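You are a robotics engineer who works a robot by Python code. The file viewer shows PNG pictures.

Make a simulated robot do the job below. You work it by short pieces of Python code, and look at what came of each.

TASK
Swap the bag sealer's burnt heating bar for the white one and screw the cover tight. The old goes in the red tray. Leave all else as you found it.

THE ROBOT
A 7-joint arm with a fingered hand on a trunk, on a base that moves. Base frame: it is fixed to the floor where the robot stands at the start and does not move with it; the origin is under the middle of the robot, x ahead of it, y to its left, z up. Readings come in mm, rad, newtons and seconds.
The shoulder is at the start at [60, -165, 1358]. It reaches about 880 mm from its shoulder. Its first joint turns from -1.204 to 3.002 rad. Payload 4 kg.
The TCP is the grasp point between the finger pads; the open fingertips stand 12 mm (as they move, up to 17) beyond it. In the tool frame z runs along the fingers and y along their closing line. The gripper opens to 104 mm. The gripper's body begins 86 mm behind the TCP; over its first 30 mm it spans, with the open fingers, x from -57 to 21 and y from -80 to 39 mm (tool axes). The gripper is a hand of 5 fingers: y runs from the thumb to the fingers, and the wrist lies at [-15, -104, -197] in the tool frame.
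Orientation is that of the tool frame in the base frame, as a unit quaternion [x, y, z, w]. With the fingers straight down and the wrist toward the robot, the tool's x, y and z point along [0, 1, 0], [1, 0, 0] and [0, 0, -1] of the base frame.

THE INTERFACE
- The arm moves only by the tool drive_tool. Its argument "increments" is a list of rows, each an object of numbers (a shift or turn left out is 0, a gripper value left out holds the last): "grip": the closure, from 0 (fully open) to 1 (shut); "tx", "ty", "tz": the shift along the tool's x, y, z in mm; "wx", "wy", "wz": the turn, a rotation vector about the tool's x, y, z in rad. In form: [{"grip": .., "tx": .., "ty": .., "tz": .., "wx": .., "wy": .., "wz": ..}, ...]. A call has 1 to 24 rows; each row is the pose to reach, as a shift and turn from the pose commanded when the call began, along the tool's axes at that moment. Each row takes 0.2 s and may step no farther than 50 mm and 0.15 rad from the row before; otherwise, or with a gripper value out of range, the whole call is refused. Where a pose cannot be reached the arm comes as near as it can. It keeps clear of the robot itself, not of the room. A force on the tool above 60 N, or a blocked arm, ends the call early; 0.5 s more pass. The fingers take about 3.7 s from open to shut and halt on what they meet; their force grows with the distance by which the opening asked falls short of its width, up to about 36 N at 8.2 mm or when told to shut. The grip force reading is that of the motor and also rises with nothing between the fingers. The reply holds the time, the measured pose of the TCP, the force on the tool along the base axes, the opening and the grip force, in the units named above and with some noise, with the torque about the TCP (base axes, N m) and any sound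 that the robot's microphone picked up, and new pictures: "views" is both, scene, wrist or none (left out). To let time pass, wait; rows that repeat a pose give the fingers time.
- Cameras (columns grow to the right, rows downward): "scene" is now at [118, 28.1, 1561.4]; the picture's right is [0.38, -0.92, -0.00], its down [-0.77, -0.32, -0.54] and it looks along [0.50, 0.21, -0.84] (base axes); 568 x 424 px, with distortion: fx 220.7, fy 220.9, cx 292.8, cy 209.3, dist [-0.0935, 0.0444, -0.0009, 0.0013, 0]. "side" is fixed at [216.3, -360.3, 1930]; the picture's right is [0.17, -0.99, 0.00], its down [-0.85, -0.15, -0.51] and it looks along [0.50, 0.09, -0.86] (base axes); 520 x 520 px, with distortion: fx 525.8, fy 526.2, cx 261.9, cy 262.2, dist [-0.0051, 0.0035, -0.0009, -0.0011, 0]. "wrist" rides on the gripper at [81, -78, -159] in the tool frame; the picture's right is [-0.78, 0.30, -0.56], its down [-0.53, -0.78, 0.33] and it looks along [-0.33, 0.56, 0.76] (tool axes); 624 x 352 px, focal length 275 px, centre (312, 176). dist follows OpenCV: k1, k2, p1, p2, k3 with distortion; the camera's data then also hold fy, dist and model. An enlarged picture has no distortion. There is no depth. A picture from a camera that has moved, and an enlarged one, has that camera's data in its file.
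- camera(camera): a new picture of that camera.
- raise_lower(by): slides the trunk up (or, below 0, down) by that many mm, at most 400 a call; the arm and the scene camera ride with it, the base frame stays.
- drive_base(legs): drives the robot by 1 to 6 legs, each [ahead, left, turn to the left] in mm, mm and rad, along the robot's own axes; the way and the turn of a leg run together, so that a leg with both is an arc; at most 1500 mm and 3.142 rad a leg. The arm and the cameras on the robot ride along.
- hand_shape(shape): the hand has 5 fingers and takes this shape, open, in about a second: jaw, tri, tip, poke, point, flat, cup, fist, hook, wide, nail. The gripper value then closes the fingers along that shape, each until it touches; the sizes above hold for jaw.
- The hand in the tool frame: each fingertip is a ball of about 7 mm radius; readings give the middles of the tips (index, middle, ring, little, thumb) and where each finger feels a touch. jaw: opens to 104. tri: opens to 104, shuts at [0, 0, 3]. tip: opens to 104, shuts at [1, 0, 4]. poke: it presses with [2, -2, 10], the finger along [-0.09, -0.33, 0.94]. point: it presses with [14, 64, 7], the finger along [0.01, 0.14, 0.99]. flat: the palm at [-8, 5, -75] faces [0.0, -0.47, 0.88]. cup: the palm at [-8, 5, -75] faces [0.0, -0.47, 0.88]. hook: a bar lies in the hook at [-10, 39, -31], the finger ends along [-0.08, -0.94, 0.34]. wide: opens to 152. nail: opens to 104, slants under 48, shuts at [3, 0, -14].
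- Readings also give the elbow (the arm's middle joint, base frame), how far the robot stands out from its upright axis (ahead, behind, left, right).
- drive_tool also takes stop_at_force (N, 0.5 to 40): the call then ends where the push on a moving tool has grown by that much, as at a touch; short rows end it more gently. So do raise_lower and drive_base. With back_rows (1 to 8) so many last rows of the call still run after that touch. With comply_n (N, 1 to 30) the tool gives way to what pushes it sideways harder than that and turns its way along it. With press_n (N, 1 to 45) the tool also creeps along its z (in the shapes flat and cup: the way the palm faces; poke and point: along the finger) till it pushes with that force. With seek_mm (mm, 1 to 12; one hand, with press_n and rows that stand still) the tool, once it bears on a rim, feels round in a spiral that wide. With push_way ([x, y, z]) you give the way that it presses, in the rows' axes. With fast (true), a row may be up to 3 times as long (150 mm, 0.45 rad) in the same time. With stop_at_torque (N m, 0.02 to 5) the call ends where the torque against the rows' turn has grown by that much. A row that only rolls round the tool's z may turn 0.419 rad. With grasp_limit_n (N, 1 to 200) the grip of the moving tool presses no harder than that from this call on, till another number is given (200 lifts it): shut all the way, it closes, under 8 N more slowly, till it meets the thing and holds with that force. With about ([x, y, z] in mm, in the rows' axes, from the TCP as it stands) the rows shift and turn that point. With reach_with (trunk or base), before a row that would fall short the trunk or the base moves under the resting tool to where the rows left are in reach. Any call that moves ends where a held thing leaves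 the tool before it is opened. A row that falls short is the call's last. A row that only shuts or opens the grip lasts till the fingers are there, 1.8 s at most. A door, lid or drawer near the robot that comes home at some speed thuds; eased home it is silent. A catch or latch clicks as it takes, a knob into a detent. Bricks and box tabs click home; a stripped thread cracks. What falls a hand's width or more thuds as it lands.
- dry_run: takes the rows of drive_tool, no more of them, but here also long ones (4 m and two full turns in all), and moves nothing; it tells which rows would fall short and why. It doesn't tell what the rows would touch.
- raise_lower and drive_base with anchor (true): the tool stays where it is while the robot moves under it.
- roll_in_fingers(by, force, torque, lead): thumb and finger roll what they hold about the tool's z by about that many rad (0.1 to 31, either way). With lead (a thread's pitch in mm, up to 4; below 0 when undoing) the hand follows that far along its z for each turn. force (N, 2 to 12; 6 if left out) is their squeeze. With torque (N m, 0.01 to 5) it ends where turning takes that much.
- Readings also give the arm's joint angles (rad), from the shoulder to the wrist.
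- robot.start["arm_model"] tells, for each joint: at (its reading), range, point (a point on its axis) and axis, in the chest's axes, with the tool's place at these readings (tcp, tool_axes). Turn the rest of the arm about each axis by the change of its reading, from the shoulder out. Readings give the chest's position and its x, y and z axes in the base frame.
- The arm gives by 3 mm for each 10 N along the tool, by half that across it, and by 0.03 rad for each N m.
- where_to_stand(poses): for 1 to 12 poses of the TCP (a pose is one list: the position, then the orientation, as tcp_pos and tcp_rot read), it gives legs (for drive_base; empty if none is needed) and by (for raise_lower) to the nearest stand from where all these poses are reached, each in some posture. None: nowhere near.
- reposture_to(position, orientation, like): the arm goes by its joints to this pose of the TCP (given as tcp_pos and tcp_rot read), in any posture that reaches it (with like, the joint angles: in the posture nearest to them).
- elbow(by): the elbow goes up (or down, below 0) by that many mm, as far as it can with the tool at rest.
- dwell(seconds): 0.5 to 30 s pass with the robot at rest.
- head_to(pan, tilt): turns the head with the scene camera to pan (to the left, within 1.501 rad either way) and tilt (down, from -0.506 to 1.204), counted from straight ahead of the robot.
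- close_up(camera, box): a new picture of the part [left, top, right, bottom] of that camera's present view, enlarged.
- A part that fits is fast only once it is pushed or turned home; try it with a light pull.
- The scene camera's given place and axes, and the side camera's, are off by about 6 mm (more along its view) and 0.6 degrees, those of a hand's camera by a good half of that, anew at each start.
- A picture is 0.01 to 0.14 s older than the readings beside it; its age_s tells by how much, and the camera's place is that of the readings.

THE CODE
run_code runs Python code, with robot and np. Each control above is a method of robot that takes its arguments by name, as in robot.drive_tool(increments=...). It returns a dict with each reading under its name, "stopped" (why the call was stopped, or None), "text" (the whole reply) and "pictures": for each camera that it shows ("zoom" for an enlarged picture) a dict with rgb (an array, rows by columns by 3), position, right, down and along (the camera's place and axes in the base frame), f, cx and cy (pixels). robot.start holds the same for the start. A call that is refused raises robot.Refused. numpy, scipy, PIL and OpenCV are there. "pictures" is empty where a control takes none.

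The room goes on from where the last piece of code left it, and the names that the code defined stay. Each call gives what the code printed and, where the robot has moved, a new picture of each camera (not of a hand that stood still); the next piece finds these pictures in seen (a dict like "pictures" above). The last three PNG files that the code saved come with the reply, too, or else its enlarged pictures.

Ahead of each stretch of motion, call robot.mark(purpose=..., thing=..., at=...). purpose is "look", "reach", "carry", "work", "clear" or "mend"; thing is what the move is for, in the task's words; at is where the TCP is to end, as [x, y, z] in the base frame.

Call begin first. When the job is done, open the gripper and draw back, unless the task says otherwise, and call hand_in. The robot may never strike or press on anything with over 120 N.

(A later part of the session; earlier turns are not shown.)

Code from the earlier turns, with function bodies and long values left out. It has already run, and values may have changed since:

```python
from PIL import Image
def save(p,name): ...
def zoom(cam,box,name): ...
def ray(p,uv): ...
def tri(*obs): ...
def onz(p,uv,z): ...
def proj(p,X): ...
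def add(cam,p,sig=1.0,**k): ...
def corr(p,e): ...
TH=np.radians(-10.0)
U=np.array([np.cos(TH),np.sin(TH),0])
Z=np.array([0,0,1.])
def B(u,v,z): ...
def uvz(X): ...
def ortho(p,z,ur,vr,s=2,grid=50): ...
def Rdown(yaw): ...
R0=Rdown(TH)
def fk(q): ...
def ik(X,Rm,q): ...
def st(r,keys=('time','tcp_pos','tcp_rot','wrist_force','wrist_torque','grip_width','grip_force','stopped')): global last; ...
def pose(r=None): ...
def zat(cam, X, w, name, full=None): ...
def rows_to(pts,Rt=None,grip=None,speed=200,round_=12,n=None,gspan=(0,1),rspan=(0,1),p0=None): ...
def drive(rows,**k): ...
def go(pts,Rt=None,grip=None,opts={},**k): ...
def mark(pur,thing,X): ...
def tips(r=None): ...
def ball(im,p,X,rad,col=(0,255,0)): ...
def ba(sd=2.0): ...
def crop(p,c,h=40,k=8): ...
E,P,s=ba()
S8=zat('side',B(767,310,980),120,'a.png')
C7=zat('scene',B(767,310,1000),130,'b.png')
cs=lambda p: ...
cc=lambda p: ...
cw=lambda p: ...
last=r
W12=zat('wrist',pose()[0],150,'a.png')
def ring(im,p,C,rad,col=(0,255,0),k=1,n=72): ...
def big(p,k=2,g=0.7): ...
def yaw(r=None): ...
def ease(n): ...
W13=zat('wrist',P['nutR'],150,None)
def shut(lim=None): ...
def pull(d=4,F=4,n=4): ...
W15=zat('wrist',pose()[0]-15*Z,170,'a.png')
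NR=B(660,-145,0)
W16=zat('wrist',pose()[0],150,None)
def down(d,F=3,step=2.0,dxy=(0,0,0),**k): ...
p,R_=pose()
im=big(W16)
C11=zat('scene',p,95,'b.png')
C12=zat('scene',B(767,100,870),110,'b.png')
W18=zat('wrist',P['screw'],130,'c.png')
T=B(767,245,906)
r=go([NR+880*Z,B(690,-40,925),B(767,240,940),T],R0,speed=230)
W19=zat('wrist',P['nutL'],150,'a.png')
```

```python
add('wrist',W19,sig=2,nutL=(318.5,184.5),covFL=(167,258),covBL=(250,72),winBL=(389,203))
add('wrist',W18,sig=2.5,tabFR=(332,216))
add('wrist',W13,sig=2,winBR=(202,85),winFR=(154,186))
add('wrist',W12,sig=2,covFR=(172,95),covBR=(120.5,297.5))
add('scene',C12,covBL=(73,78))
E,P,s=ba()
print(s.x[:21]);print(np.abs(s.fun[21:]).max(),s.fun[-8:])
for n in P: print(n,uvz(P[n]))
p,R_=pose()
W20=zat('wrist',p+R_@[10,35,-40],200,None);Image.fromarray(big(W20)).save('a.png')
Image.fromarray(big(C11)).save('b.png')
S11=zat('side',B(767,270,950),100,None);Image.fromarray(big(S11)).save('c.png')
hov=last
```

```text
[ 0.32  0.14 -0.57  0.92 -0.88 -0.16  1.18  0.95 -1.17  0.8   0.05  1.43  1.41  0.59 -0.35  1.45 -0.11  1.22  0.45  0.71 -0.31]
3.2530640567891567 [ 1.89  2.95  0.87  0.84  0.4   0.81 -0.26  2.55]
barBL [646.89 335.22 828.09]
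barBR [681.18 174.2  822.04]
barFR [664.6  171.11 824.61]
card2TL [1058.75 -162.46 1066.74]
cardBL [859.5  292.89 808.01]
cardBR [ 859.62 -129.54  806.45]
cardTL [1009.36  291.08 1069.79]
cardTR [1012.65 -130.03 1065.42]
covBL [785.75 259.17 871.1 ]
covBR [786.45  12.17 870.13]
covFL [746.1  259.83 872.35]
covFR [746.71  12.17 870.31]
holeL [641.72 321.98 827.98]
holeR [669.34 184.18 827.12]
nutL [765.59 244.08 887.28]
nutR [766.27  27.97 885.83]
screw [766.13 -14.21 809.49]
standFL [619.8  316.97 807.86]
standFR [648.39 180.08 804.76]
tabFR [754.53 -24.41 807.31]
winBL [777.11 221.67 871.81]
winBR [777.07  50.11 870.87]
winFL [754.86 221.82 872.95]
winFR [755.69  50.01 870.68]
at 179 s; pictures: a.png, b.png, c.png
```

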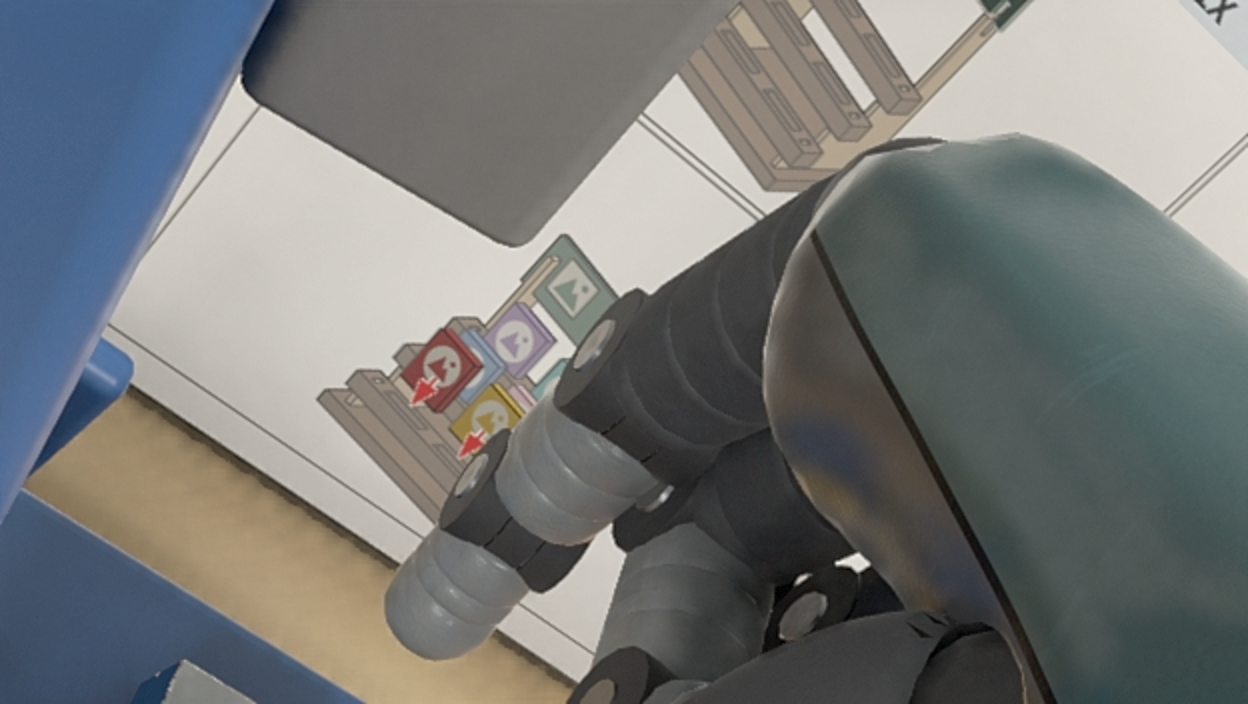

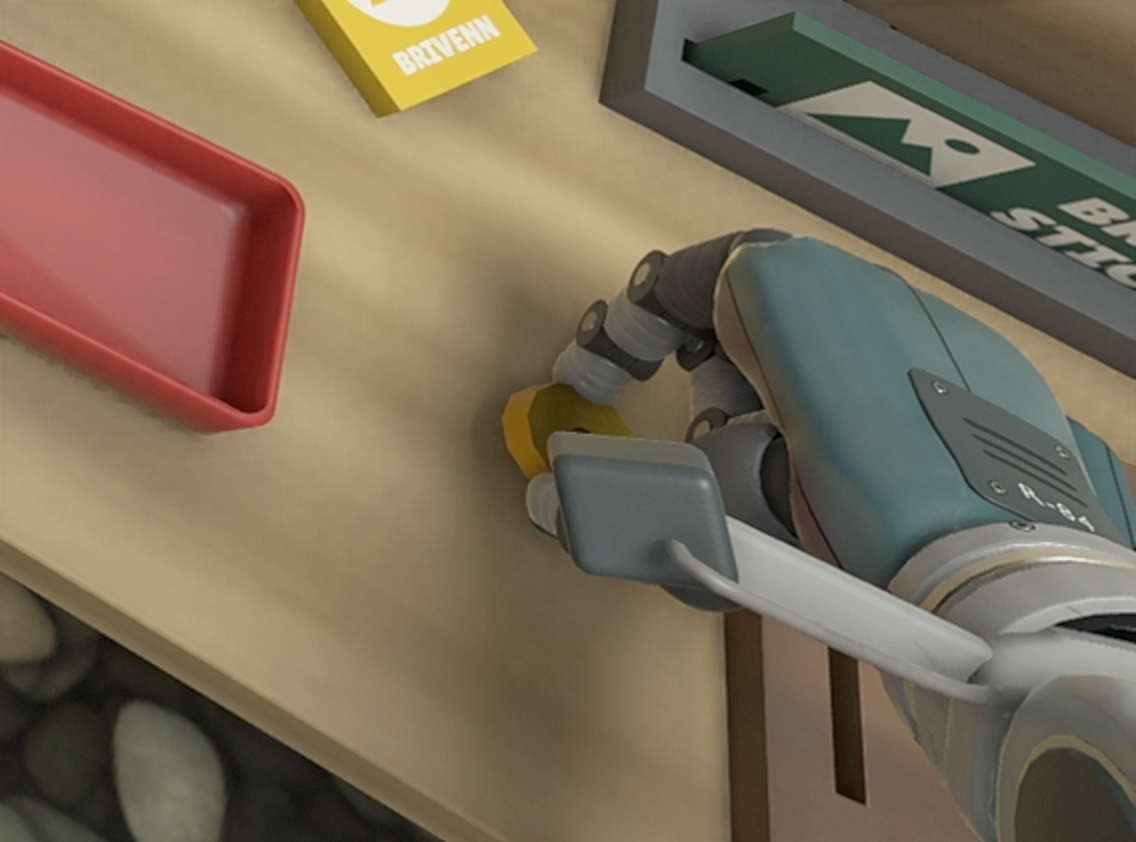

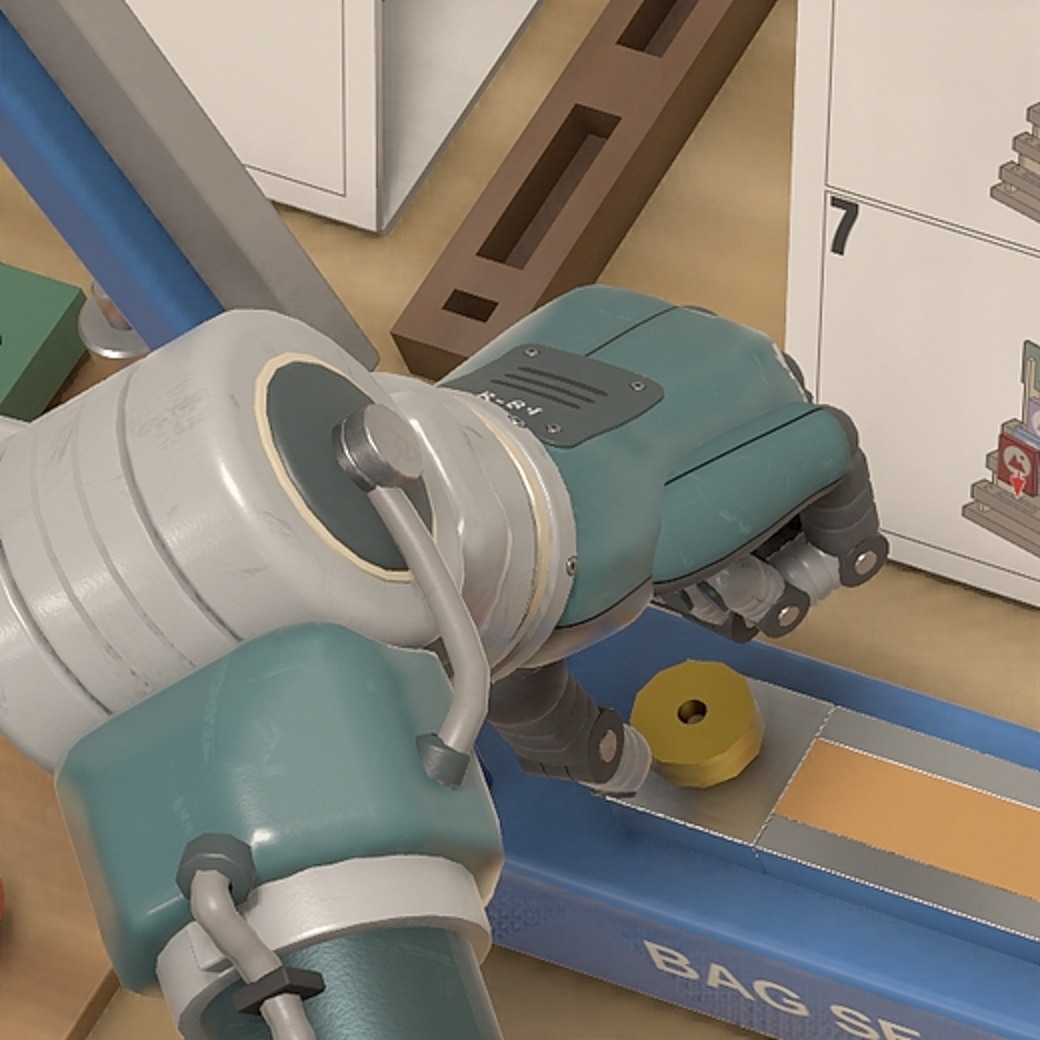

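```python
def onplane(pic,uv,n,d):
    o,r_=ray(pic,uv);return o+r_*(d-o@n)/(r_@n)
p,R_=pose(hov);w=cw(W20)
for nm,uv,x in (('DIP',(472,473),9),('PIP',(595,345),12),('MCPtop',(900,138),12),('MCPtop',(900,138),17),('green',(812,230),20)):
    X=onplane(w,np.array(uv)/2,R_[:,0],p@R_[:,0]+x);print(nm,R_.T@(X-p))
for nm,uv,u in (('pad corner',(520,247),756),('pad root',(243,85),756),('lever',(140,260),776),('cheek',(132,370),785)):
    print(nm,uvz(onplane(w,np.array(uv)/2,U,u)))
w=cw(W19);print('cheek front',uvz(onplane(w,(95,105),U,752)))
w=cs(S8)
for uv in ((313,372),(250,255)): print('lever front edge',uvz(onplane(w,uv,U,754)))
w=cc(C7)
for uv in ((265,292),(272,228)): print('lever front edge',uvz(onplane(w,uv,U,754)))
```

```text
DIP [  9.    31.04 -13.09]
PIP [ 12.    35.57 -37.42]
MCPtop [ 12.    37.54 -79.04]
MCPtop [ 17.    28.45 -85.19]
green [ 20.    18.14 -80.69]
pad corner [756.   290.18 998.24]
pad root [756.   308.38 995.22]
lever [776.   301.52 949.92]
cheek [785.   292.47 922.1 ]
cheek front [752.   288.95 902.44]
lever front edge [754.   300.04 895.23]
lever front edge [ 754.    299.66 1004.32]
lever front edge [754.   294.16 912.97]
lever front edge [754.   307.99 994.77]
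at 179 s; pictures: none, as the robot has not moved
```

```python
NLc=B(765.6,244.1,0)
T=NLc+884.5*Z+0.5*U
mark('reach','left cover nut',T)
r=go([T],Rdown(TH+np.radians(-20)),grip=0.68,n=5,opts=dict(stop_at_force=5))
print(np.degrees(yaw()-TH),pose()[1][:,2],r['fingertips'])
W21=zat('wrist',P['nutL'],150,'a.png');print(proj(cw(W21),P['nutL']))
S12=zat('side',B(767,290,1000),110,'b.png')
```

```text
time=180.8 | tcp_pos=[795.5, 109.5, 883.9] | tcp_rot=[0.865, 0.501, 0.002, -0.002] | wrist_force=[-0.3, 0.3, -0.1] | wrist_torque=[-0.02, -0.02, 0.01] | grip_width=33.1 | grip_force=0.0 | stopped=None | uvz [764.4  245.97 883.9 ]
-19.84171999939955 [ 0.    0.01 -1.  ] [[-0.5, 23.6, 3.9], [-9.2, -4.4, -47.8], [-24.8, -6.5, -56.3], [-35.8, -8.2, -62.3], [1.4, -24.4, 2.5]]
[313.43 176.61]
at 181 s; pictures: scene, wrist, side, a.png, b.png
```

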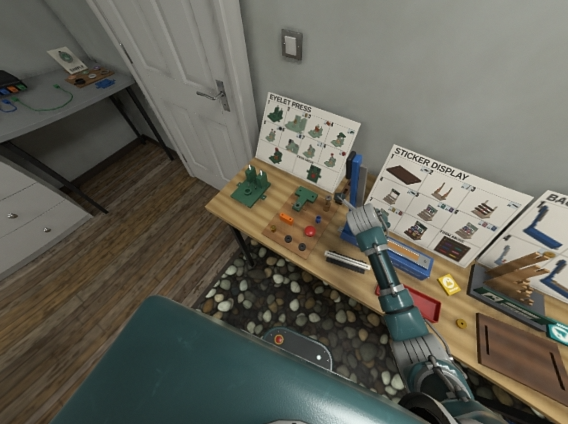

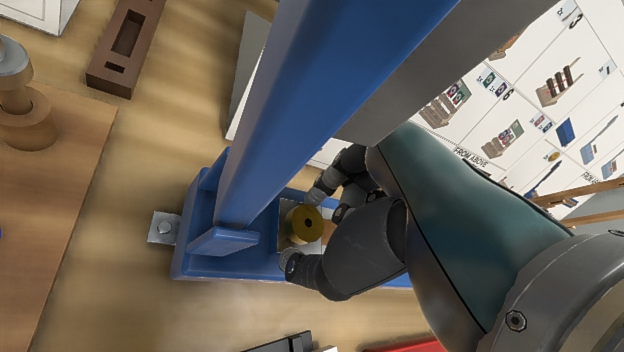

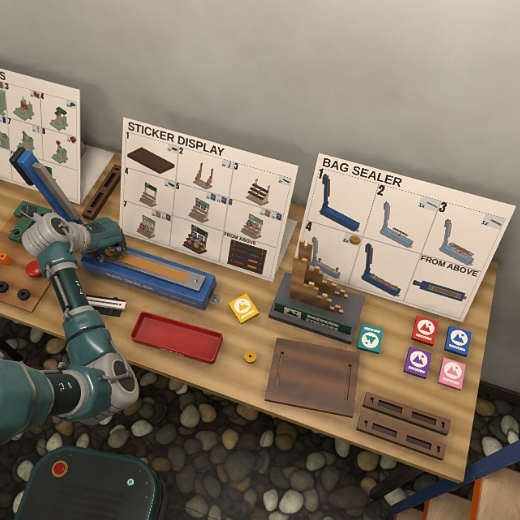

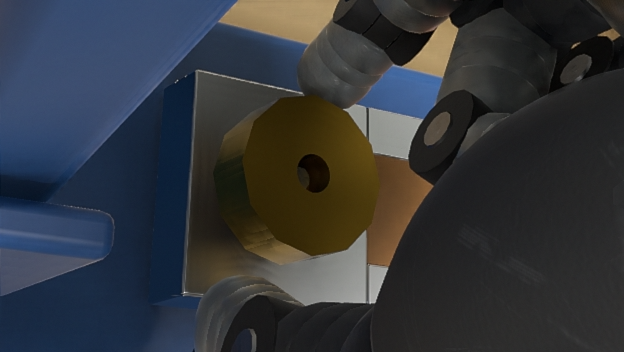

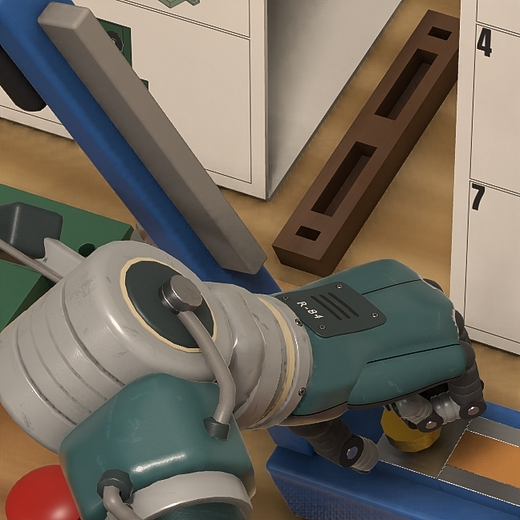

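```python
mark('work','left cover nut',NLc+888*Z)
def rollrows(a,n,shift=(0,0,0),a0=0,t0=np.zeros(3)):
    R_=pose()[1];t=t0+R_.T@np.array(shift,float)
    return [dict(tx=float(t[0]),ty=float(t[1]),tz=float(t[2]),wz=float(a0+a*e)) for e in ease(n)]
A=np.radians(100)
r=drive([{'grip':1.0}],grasp_limit_n=12);print(r['fingertips'],r.get('touch'))
r=drive(rollrows(-A,10,B(0.8,-1,0.3)),stop_at_force=12);print(r['fingertips'],r.get('touch'),np.degrees(yaw()-TH),r['joint angles'])
W22=zat('wrist',P['nutL'],200,'a.png')
C14=zat('scene',B(767,270,930),95,None);Image.fromarray(big(C14)).save('b.png')
```

```text
time=182.6 | tcp_pos=[795.6, 109.1, 883.4] | tcp_rot=[0.865, 0.501, 0.002, -0.001] | wrist_force=[1.9, -0.3, 0.0] | wrist_torque=[0.0, 0.0, -0.01] | grip_width=22.9 | grip_force=11.9 | stopped=None | uvz [764.57 245.6  883.4 ]
[[0.0, 20.0, 4.4], [-9.2, -3.3, -53.1], [-24.5, -7.8, -61.1], [-36.0, -8.0, -66.4], [-0.1, -15.5, 2.9]] [[-0.4, 15.8, 3.6], None, None, None, [0.0, -10.0, 2.2]]
time=185.0 | tcp_pos=[796.2, 105.7, 884.9] | tcp_rot=[0.173, 0.985, 0.0, 0.001] | wrist_force=[-2.1, -4.0, -0.2] | wrist_torque=[-0.07, 0.03, -0.07] | grip_width=22.2 | grip_force=12.1 | stopped=None | uvz [765.75 242.35 884.9 ]
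[[0.4, 18.9, 3.2], [-9.1, -2.4, -58.2], [-24.5, -3.4, -66.0], [-37.0, -5.8, -69.7], [1.1, -16.9, 2.6]] [[-0.1, 14.0, 3.5], None, None, None, [-0.2, -11.3, 3.2]] 80.07698632414842 [0.663, 0.604, -0.953, 1.381, 1.325, -0.942, -0.806]
at 185 s; pictures: scene, wrist, side, a.png, b.png
```

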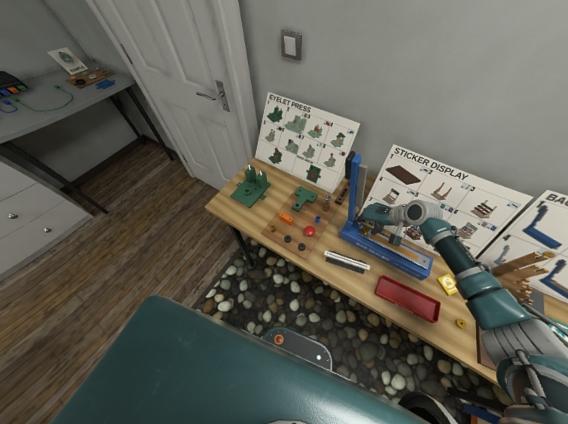

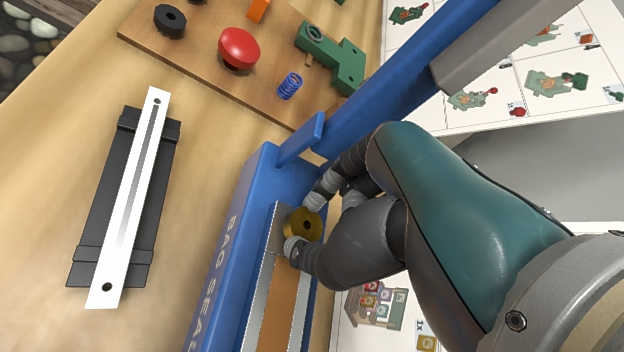

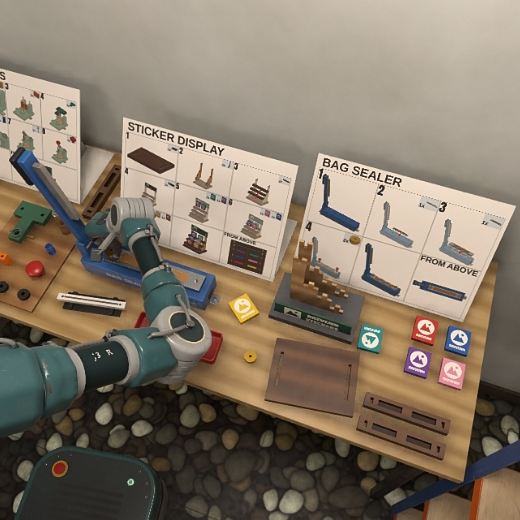

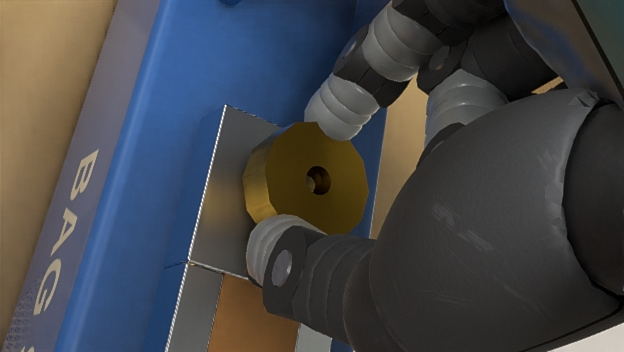

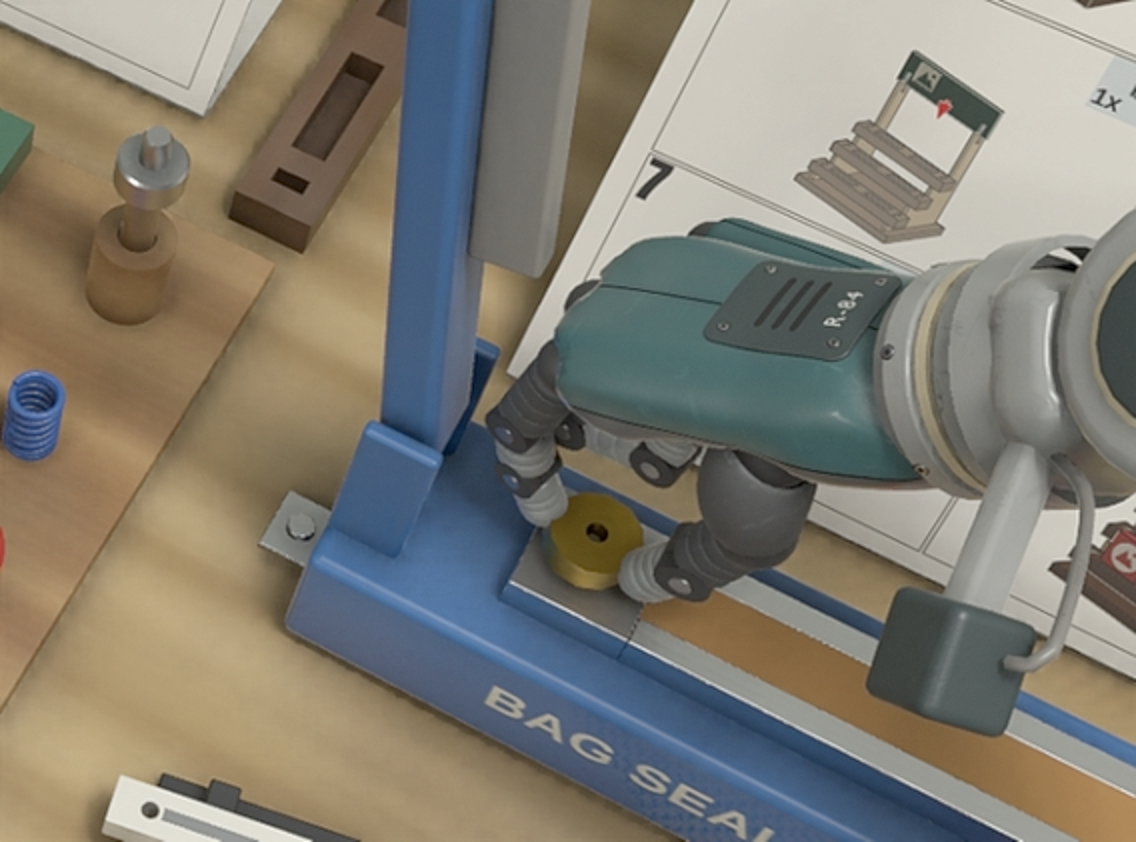

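```python
W23=zat('wrist',P['holeL'],104,'a.png');W24=zat('wrist',P['holeR'],130,'b.png')
print(proj(cw(W23),P['holeL']),proj(cw(W24),P['holeR']))
OPEN=0.68
def stroke(back,fwd,shift=(0,0,0),**k):
    # let go, swing back, pinch, turn
    rows=[{'grip':OPEN}]+rollrows(back,8,shift)
    t0=np.array([rows[-1][c] for c in ('tx','ty','tz')])
    rows.append(dict(rows[-1],grip=1.0))
    drive(rows)
    r=drive(rollrows(fwd,8,-Z*fwd/(2*np.pi)),**k)
    print('   ',r['fingertips'][0],r['fingertips'][4],r.get('touch'),round(np.degrees(yaw()-TH),1));return r
A2=np.radians(108)
stroke(A,-A2,B(0.3,-0.5,0))
for i in range(2):
    r=stroke(A2,-A2)
    if r['stopped'] or r['grip_width']<15: break
W25=zat('wrist',P['nutL'],200,None)
Image.fromarray(np.vstack([W22['rgb'],W25['rgb']])).save('c.png')
```

```text
[311.05 176.07] [311.18 174.56]
time=189.3 | tcp_pos=[797.3, 107.1, 884.3] | tcp_rot=[0.866, 0.499, 0.0, 0.0] | wrist_force=[0.5, -1.8, 0.7] | wrist_torque=[-0.02, -0.03, -0.03] | grip_width=22.2 | grip_force=11.7 | stopped=None | uvz [766.59 243.92 884.3 ]
time=191.3 | tcp_pos=[798.9, 106.6, 884.4] | tcp_rot=[0.105, 0.995, 0.002, 0.001] | wrist_force=[3.8, -3.3, -0.3] | wrist_torque=[-0.04, -0.04, 0.0] | grip_width=21.2 | grip_force=11.9 | stopped=None | uvz [768.25 243.71 884.4 ]
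    [0.7, 17.7, 3.8] [-0.1, -17.9, 3.4] [[1.0, 13.5, 4.5], None, None, None, [0.2, -12.8, 3.0]] 88.0
time=196.1 | tcp_pos=[798.3, 107.7, 885.6] | tcp_rot=[0.865, 0.501, 0.001, -0.001] | wrist_force=[2.1, 0.2, 0.2] | wrist_torque=[-0.02, 0.03, -0.01] | grip_width=23.9 | grip_force=5.5 | stopped=None | uvz [767.47 244.69 885.6 ]
time=198.3 | tcp_pos=[796.9, 107.4, 885.5] | tcp_rot=[0.105, 0.994, 0.0, -0.001] | wrist_force=[-0.1, -1.0, -0.3] | wrist_torque=[-0.03, 0.01, -0.04] | grip_width=23.2 | grip_force=6.8 | stopped=None | uvz [766.14 244.15 885.5 ]
    [0.3, 18.4, 3.9] [0.9, -20.0, 2.7] [[0.0, 12.3, 4.3], None, None, None, [0.0, -14.0, 2.4]] 87.9
time=202.6 | tcp_pos=[795.8, 106.8, 886.2] | tcp_rot=[0.866, 0.499, 0.0, -0.001] | wrist_force=[-0.3, -1.7, 0.6] | wrist_torque=[-0.03, -0.01, -0.04] | grip_width=23.0 | grip_force=12.4 | stopped=None | uvz [765.16 243.37 886.2 ]
time=204.6 | tcp_pos=[798.0, 106.4, 885.1] | tcp_rot=[0.105, 0.994, 0.0, 0.002] | wrist_force=[0.9, -3.7, 0.5] | wrist_torque=[-0.06, 0.01, 0.0] | grip_width=22.4 | grip_force=11.8 | stopped=None | uvz [767.4  243.35 885.1 ]
    [0.4, 18.2, 3.8] [1.6, -17.8, 3.4] [[1.4, 14.6, 4.5], None, None, None, [0.1, -13.4, 2.9]] 87.9
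at 205 s; pictures: scene, wrist, side, a.png, b.png, c.png
```

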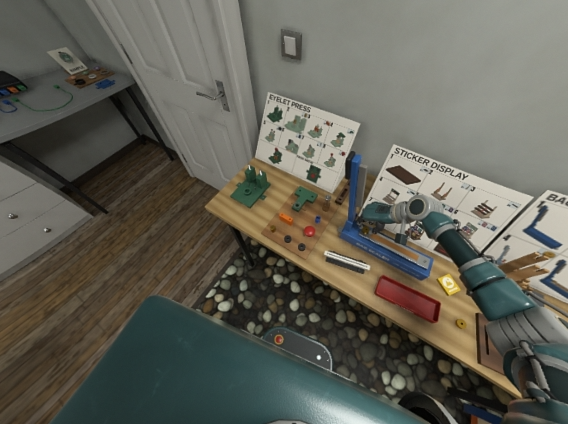

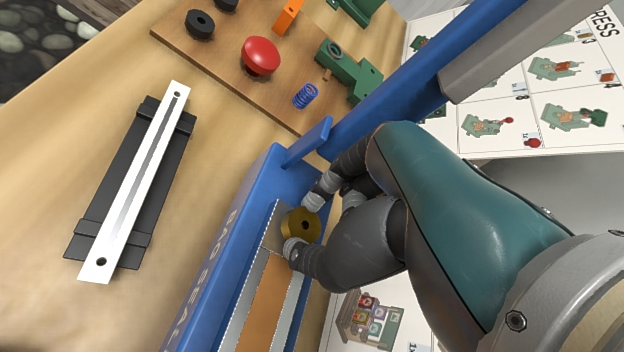

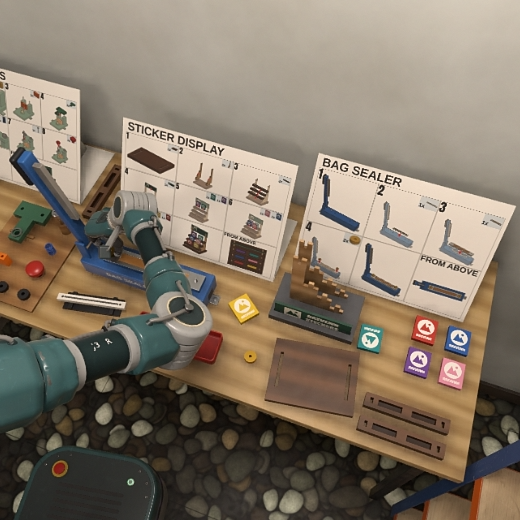

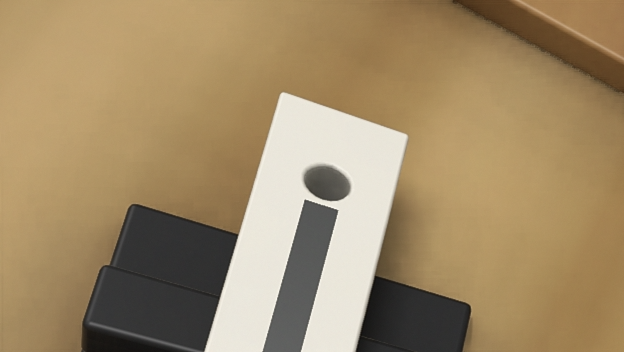

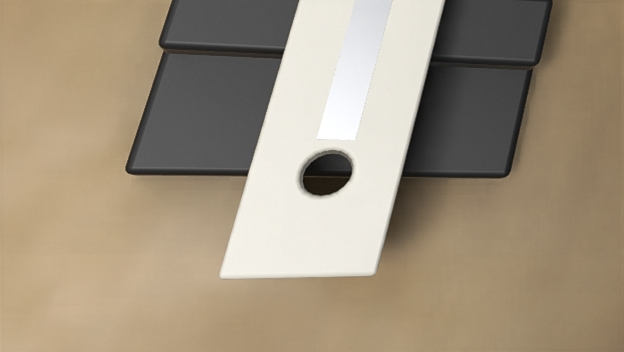

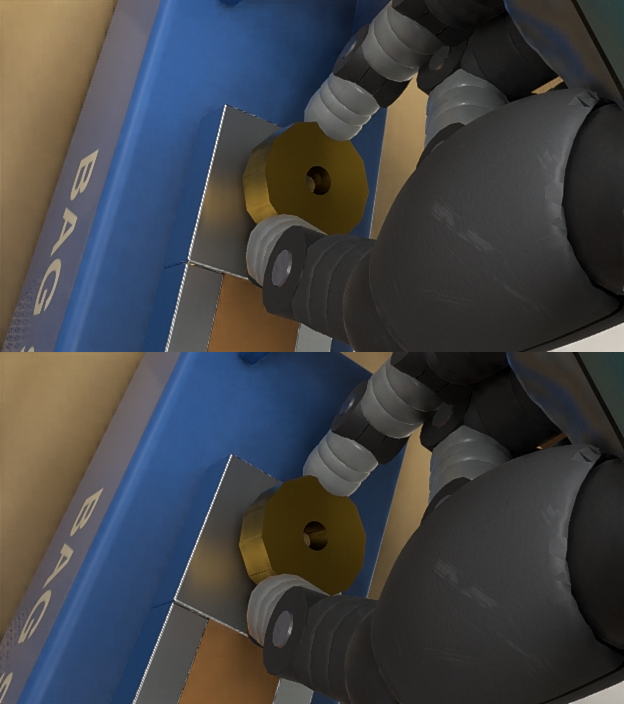

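```python
add('wrist',W23,sig=2.5,holeL=(327,182),barBL=(409,135),barFL=(282,92))
add('wrist',W24,sig=2.5,holeR=(326,172.5),barBR=(376,274),barFR=(219,277))
add('wrist',W22,sig=2,covFL=(225,105))
add('wrist',W21,sig=2,nutL=(313,173.5),covBL=(196,71),covFL=(184,294))
for i in range(7):
    r=stroke(A2,-A2,B(-0.3,-0.4,0) if i==0 else (0,0,0))
    if r['stopped'] or r['grip_width']<15: break
W26=zat('wrist',P['nutL'],200,'a.png')
C15=zat('scene',B(767,270,930),95,None)
Image.fromarray(np.hstack([crop(C14,(298,270),40),crop(C15,(298,270),40)])).save('b.png')
```

```text
time=209.4 | tcp_pos=[794.9, 106.6, 885.2] | tcp_rot=[0.866, 0.501, -0.003, -0.003] | wrist_force=[-1.0, 0.1, -0.4] | wrist_torque=[0.0, -0.03, -0.03] | grip_width=23.3 | grip_force=11.8 | stopped=None | uvz [764.31 243.01 885.2 ]
time=211.4 | tcp_pos=[799.3, 104.6, 885.1] | tcp_rot=[0.106, 0.994, 0.001, 0.002] | wrist_force=[4.6, -4.1, -0.2] | wrist_torque=[-0.03, -0.02, -0.04] | grip_width=22.4 | grip_force=11.9 | stopped=None | uvz [768.99 241.81 885.1 ]
    [0.6, 19.2, 4.2] [-0.2, -15.5, 2.7] [[0.4, 15.5, 3.8], None, None, None, [1.0, -11.0, 3.3]] 87.8
time=216.6 | tcp_pos=[795.8, 106.2, 885.1] | tcp_rot=[0.867, 0.499, -0.001, 0.001] | wrist_force=[0.2, -1.9, -0.3] | wrist_torque=[-0.02, -0.03, -0.02] | grip_width=22.5 | grip_force=12.1 | stopped=None | uvz [765.27 242.78 885.1 ]
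time=218.7 | tcp_pos=[799.6, 104.7, 885.9] | tcp_rot=[0.104, 0.995, 0.001, 0.004] | wrist_force=[5.7, -3.3, -0.6] | wrist_torque=[-0.01, -0.09, -0.01] | grip_width=22.3 | grip_force=12.3 | stopped=None | uvz [769.27 241.96 885.9 ]
    [0.6, 19.2, 4.2] [1.1, -17.7, 3.0] [[1.0, 15.0, 3.3], None, None, None, [1.1, -13.5, 3.4]] 88.1
time=224.0 | tcp_pos=[797.0, 105.1, 886.6] | tcp_rot=[0.866, 0.5, 0.0, 0.0] | wrist_force=[2.5, -1.0, 0.0] | wrist_torque=[-0.05, -0.08, -0.01] | grip_width=21.6 | grip_force=12.2 | stopped=None | uvz [766.64 241.9  886.6 ]
time=226.0 | tcp_pos=[799.0, 107.2, 886.8] | tcp_rot=[0.106, 0.994, 0.001, 0.002] | wrist_force=[5.9, 0.4, 0.0] | wrist_torque=[-0.01, -0.04, -0.03] | grip_width=20.5 | grip_force=12.2 | stopped=None | uvz [768.25 244.32 886.8 ]
    [-0.3, 16.8, 3.4] [1.1, -18.2, 3.4] [[0.9, 13.2, 4.0], None, None, None, [1.4, -13.7, 2.9]] 87.8
time=231.4 | tcp_pos=[796.3, 105.9, 885.1] | tcp_rot=[0.866, 0.501, -0.001, -0.001] | wrist_force=[1.4, -0.9, -0.1] | wrist_torque=[0.0, -0.01, 0.01] | grip_width=23.3 | grip_force=11.9 | stopped=None | uvz [765.81 242.57 885.1 ]
time=233.6 | tcp_pos=[798.3, 105.5, 887.6] | tcp_rot=[0.103, 0.995, 0.0, 0.001] | wrist_force=[4.2, -1.9, -1.9] | wrist_torque=[0.04, -0.03, -0.01] | grip_width=22.3 | grip_force=12.1 | stopped=None | uvz [767.85 242.52 887.6 ]
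    [0.3, 18.2, 3.3] [0.0, -16.9, 2.2] [[0.8, 14.1, 4.1], None, None, None, [-0.3, -12.3, 1.7]] 88.2
time=239.4 | tcp_pos=[796.7, 106.7, 887.1] | tcp_rot=[0.867, 0.499, 0.001, 0.0] | wrist_force=[1.9, -0.1, -0.3] | wrist_torque=[0.03, 0.0, -0.01] | grip_width=22.4 | grip_force=12.9 | stopped=None | uvz [766.07 243.42 887.1 ]
time=241.5 | tcp_pos=[797.2, 106.3, 887.3] | tcp_rot=[0.103, 0.995, 0.0, 0.001] | wrist_force=[2.9, -2.7, 0.1] | wrist_torque=[0.0, 0.02, -0.06] | grip_width=21.5 | grip_force=12.3 | stopped=None | uvz [766.63 243.12 887.3 ]
    [-0.7, 17.6, 3.7] [-0.8, -17.9, 2.8] [[0.8, 13.3, 3.6], None, None, None, [-1.4, -14.0, 3.3]] 88.2
time=246.1 | tcp_pos=[797.3, 106.2, 886.1] | tcp_rot=[0.866, 0.5, 0.001, 0.0] | wrist_force=[2.3, -0.7, -0.2] | wrist_torque=[-0.03, -0.04, 0.01] | grip_width=20.9 | grip_force=12.3 | stopped=None | uvz [766.75 243.04 886.1 ]
time=248.1 | tcp_pos=[799.3, 106.8, 887.4] | tcp_rot=[0.106, 0.994, 0.0, 0.003] | wrist_force=[4.0, -1.5, -0.5] | wrist_torque=[0.04, -0.05, -0.02] | grip_width=20.5 | grip_force=12.0 | stopped=None | uvz [768.61 243.97 887.4 ]
    [-0.7, 17.6, 3.7] [-1.4, -18.5, 3.0] [[0.4, 13.5, 4.4], None, None, None, [-0.4, -12.8, 3.7]] 87.8
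time=253.3 | tcp_pos=[797.0, 107.1, 888.6] | tcp_rot=[0.866, 0.499, -0.002, 0.001] | wrist_force=[-0.1, -0.3, -0.3] | wrist_torque=[-0.01, 0.02, 0.01] | grip_width=26.9 | grip_force=6.8 | stopped=None | uvz [766.29 243.87 888.6 ]
time=255.5 | tcp_pos=[796.8, 105.1, 888.1] | tcp_rot=[0.105, 0.994, 0.001, -0.001] | wrist_force=[1.4, -1.7, 1.2] | wrist_torque=[0.0, -0.01, -0.04] | grip_width=23.4 | grip_force=11.7 | stopped=None | uvz [766.44 241.87 888.1 ]
    [0.0, 17.6, 3.9] [1.0, -17.5, 2.9] [[-0.5, 13.8, 3.6], None, None, None, [0.6, -12.4, 2.8]] 87.9
at 255 s; pictures: scene, wrist, side, a.png, b.png
```

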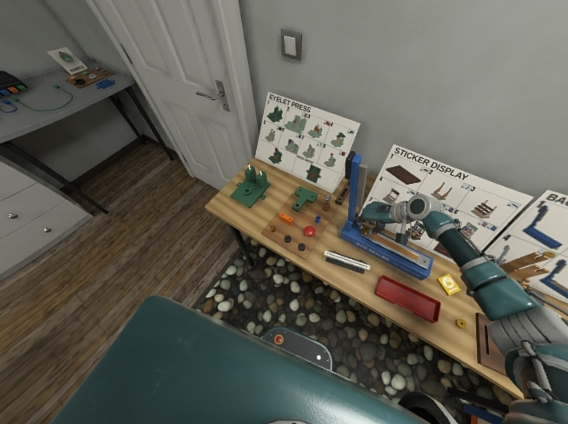

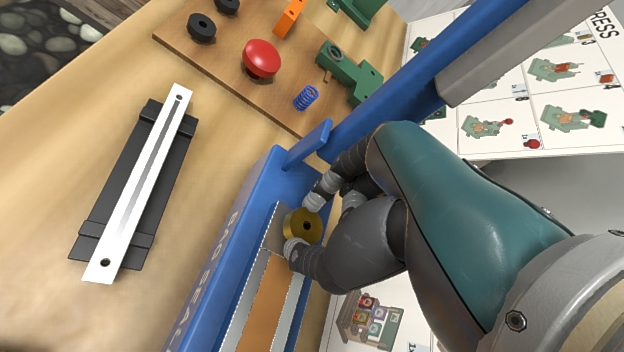

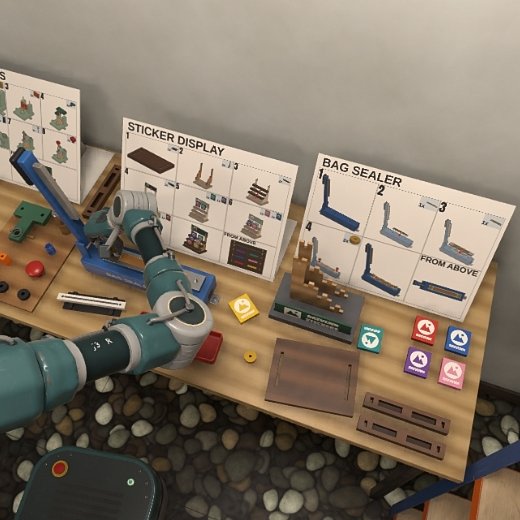

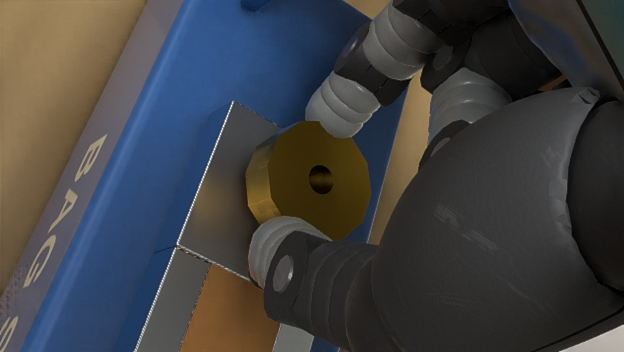

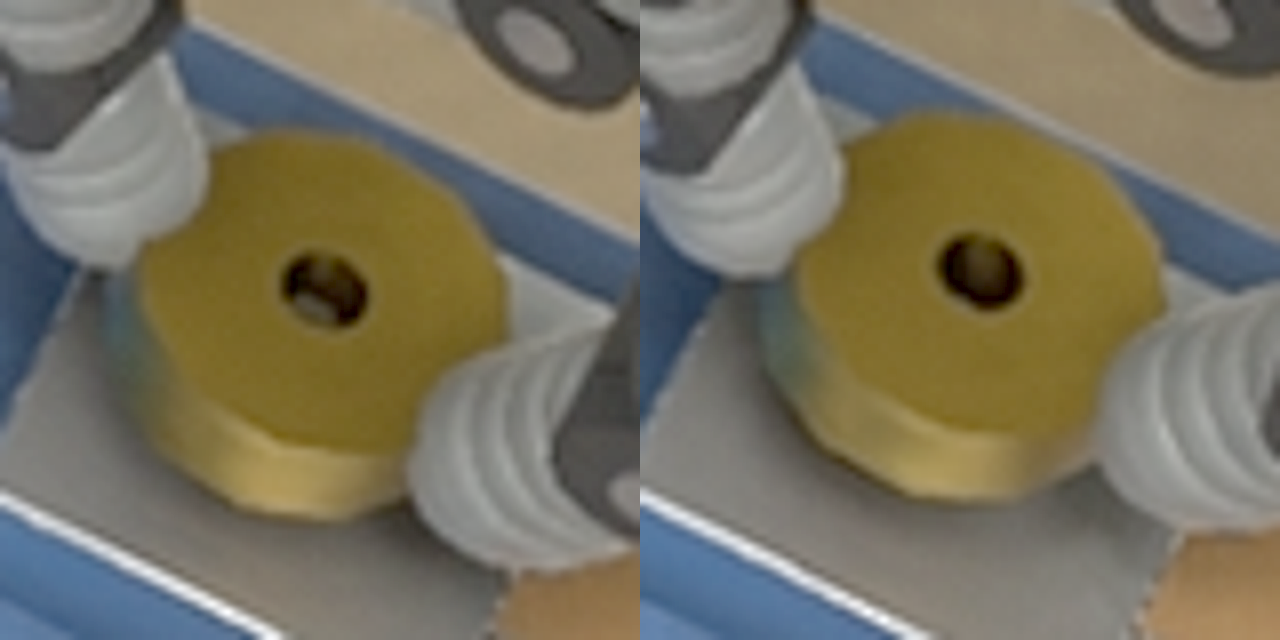

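```python
r=pull(4,F=3,n=4);print(r['fingertips'],r.get('touch'))
W27=zat('wrist',P['nutL'],200,'a.png')
C16=zat('scene',B(767,270,930),95,None)
Image.fromarray(np.hstack([crop(C15,(298,270),40),crop(C16,(298,270),40)])).save('b.png')
```

```text
time=256.8 | tcp_pos=[796.3, 105.2, 888.3] | tcp_rot=[0.106, 0.994, -0.001, -0.002] | wrist_force=[1.4, -2.2, 0.2] | wrist_torque=[0.01, -0.04, -0.04] | grip_width=23.4 | grip_force=12.1 | stopped=stopped in row 4: the force on the tool changed by as much as was asked; the commanded pose now lies on the row's line, as far along as the tool got | uvz [765.93 241.88 888.3 ]
[[0.0, 17.6, 3.9], [-8.1, -3.0, -58.6], [-25.0, -4.1, -65.6], [-37.3, -5.3, -69.8], [-0.2, -18.4, 2.2]] [[-1.0, 13.6, 4.9], None, None, None, [0.5, -13.0, 2.1]]
at 257 s; pictures: scene, wrist, side, a.png, b.png
```

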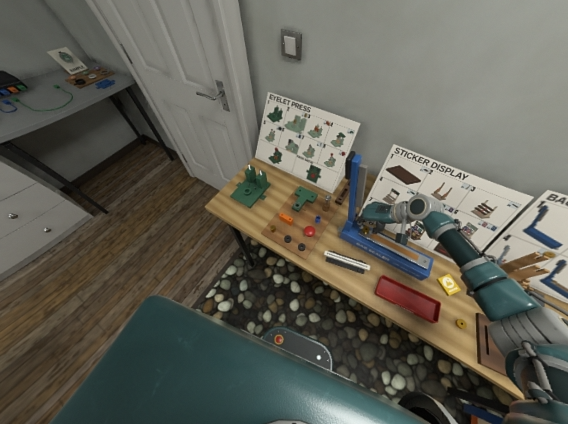

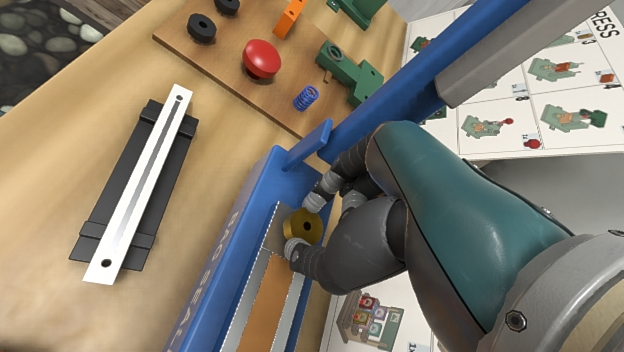

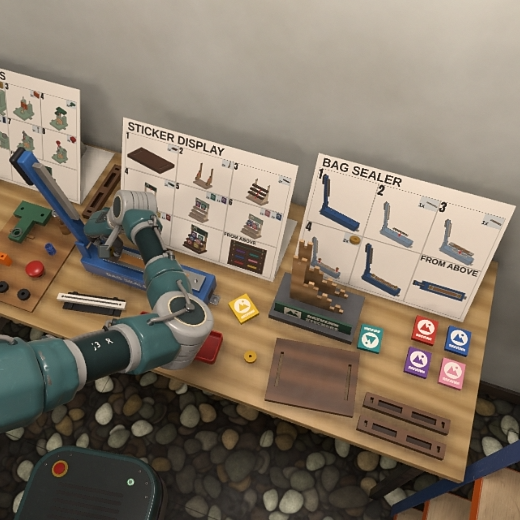

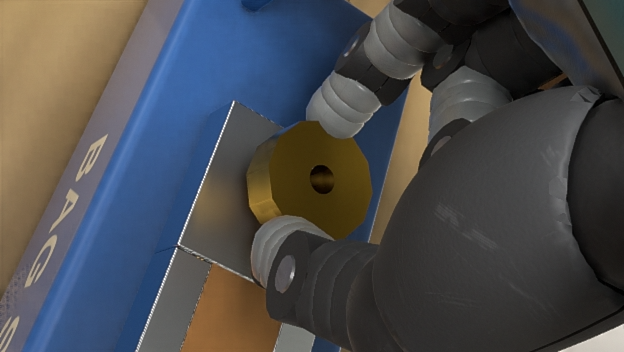

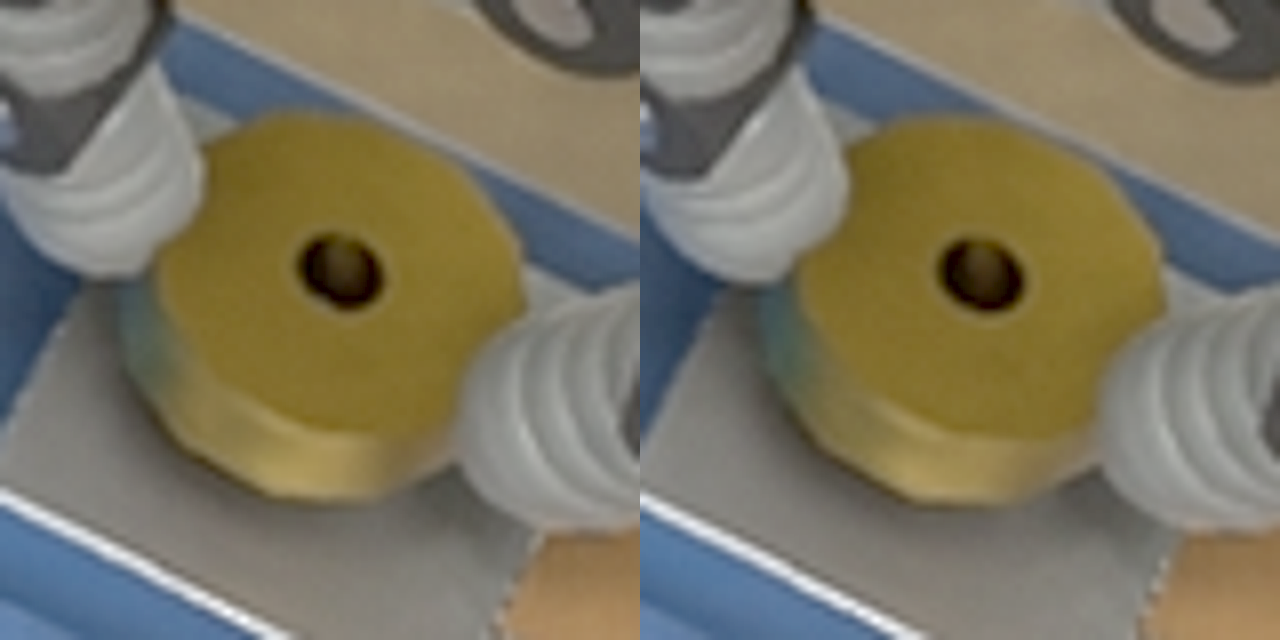

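```python
for i in range(3):
    r=stroke(A2,-A2,B(0.5,0.3,0) if i==0 else (0,0,0))
    if r['stopped'] or r['grip_width']<15: break
C17=zat('scene',B(767,270,930),95,None)
r=pull(4,F=3,n=4);print(r['fingertips'],r.get('touch'))
W27=zat('wrist',P['nutL'],200,'a.png')
C18=zat('scene',B(767,270,930),95,None)
Image.fromarray(np.hstack([crop(c,(298,270),40,5) for c in (C16,C17,C18)])).save('b.png')
```

```text
time=261.4 | tcp_pos=[796.4, 108.1, 888.4] | tcp_rot=[0.866, 0.5, 0.001, -0.001] | wrist_force=[-0.3, -0.5, 0.1] | wrist_torque=[0.03, -0.02, 0.0] | grip_width=26.3 | grip_force=11.4 | stopped=None | uvz [765.53 244.75 888.4 ]
time=263.5 | tcp_pos=[798.4, 106.1, 888.2] | tcp_rot=[0.106, 0.994, -0.001, 0.001] | wrist_force=[1.0, -3.4, 1.5] | wrist_torque=[-0.02, -0.01, -0.04] | grip_width=26.4 | grip_force=12.3 | stopped=None | uvz [767.85 243.13 888.2 ]
    [-0.1, 18.3, 3.2] [0.1, -18.1, 1.4] [[1.0, 14.0, 2.6], None, None, None, [-1.8, -13.8, 1.8]] 87.8
time=267.6 | tcp_pos=[797.7, 106.2, 887.7] | tcp_rot=[0.865, 0.501, -0.001, 0.001] | wrist_force=[2.3, -0.2, -1.2] | wrist_torque=[-0.06, -0.04, 0.04] | grip_width=18.3 | grip_force=11.4 | stopped=None | uvz [767.14 243.11 887.7 ]
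time=269.9 | tcp_pos=[798.2, 106.4, 888.0] | tcp_rot=[0.103, 0.995, 0.001, 0.001] | wrist_force=[3.9, -1.1, -1.0] | wrist_torque=[0.01, -0.04, -0.05] | grip_width=18.1 | grip_force=12.3 | stopped=None | uvz [767.6  243.39 888.  ]
    [-0.4, 17.7, 4.0] [0.2, -18.1, 3.4] [[0.2, 13.1, 3.6], None, None, None, [0.2, -12.6, 2.6]] 88.2
time=274.4 | tcp_pos=[796.0, 104.7, 888.7] | tcp_rot=[0.867, 0.498, -0.002, -0.001] | wrist_force=[0.5, -2.7, 0.3] | wrist_torque=[-0.01, -0.05, 0.0] | grip_width=21.1 | grip_force=11.8 | stopped=None | uvz [765.73 241.33 888.7 ]
time=277.2 | tcp_pos=[796.7, 106.7, 889.5] | tcp_rot=[0.107, 0.994, 0.0, 0.001] | wrist_force=[0.6, -0.1, -0.3] | wrist_torque=[0.02, -0.01, -0.01] | grip_width=21.2 | grip_force=5.6 | stopped=None | uvz [766.07 243.42 889.5 ]
    [-0.5, 16.6, 4.1] [0.8, -18.7, 2.9] [[0.5, 13.2, 3.9], None, None, None, [1.1, -13.6, 3.5]] 87.7
time=278.6 | tcp_pos=[795.7, 106.1, 892.0] | tcp_rot=[0.107, 0.994, 0.001, 0.0] | wrist_force=[0.8, 1.2, -1.0] | wrist_torque=[-0.01, -0.01, 0.0] | grip_width=21.1 | grip_force=5.8 | stopped=None | uvz [765.19 242.66 892.  ]
[[0.5, 17.8, 4.2], [-9.0, -3.3, -58.9], [-24.4, -4.2, -64.5], [-37.1, -5.9, -69.6], [0.8, -18.7, 2.9]] [[-1.5, 13.3, 4.8], None, None, None, [0.1, -12.9, 3.0]]
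at 279 s; pictures: scene, wrist, side, a.png, b.png
```

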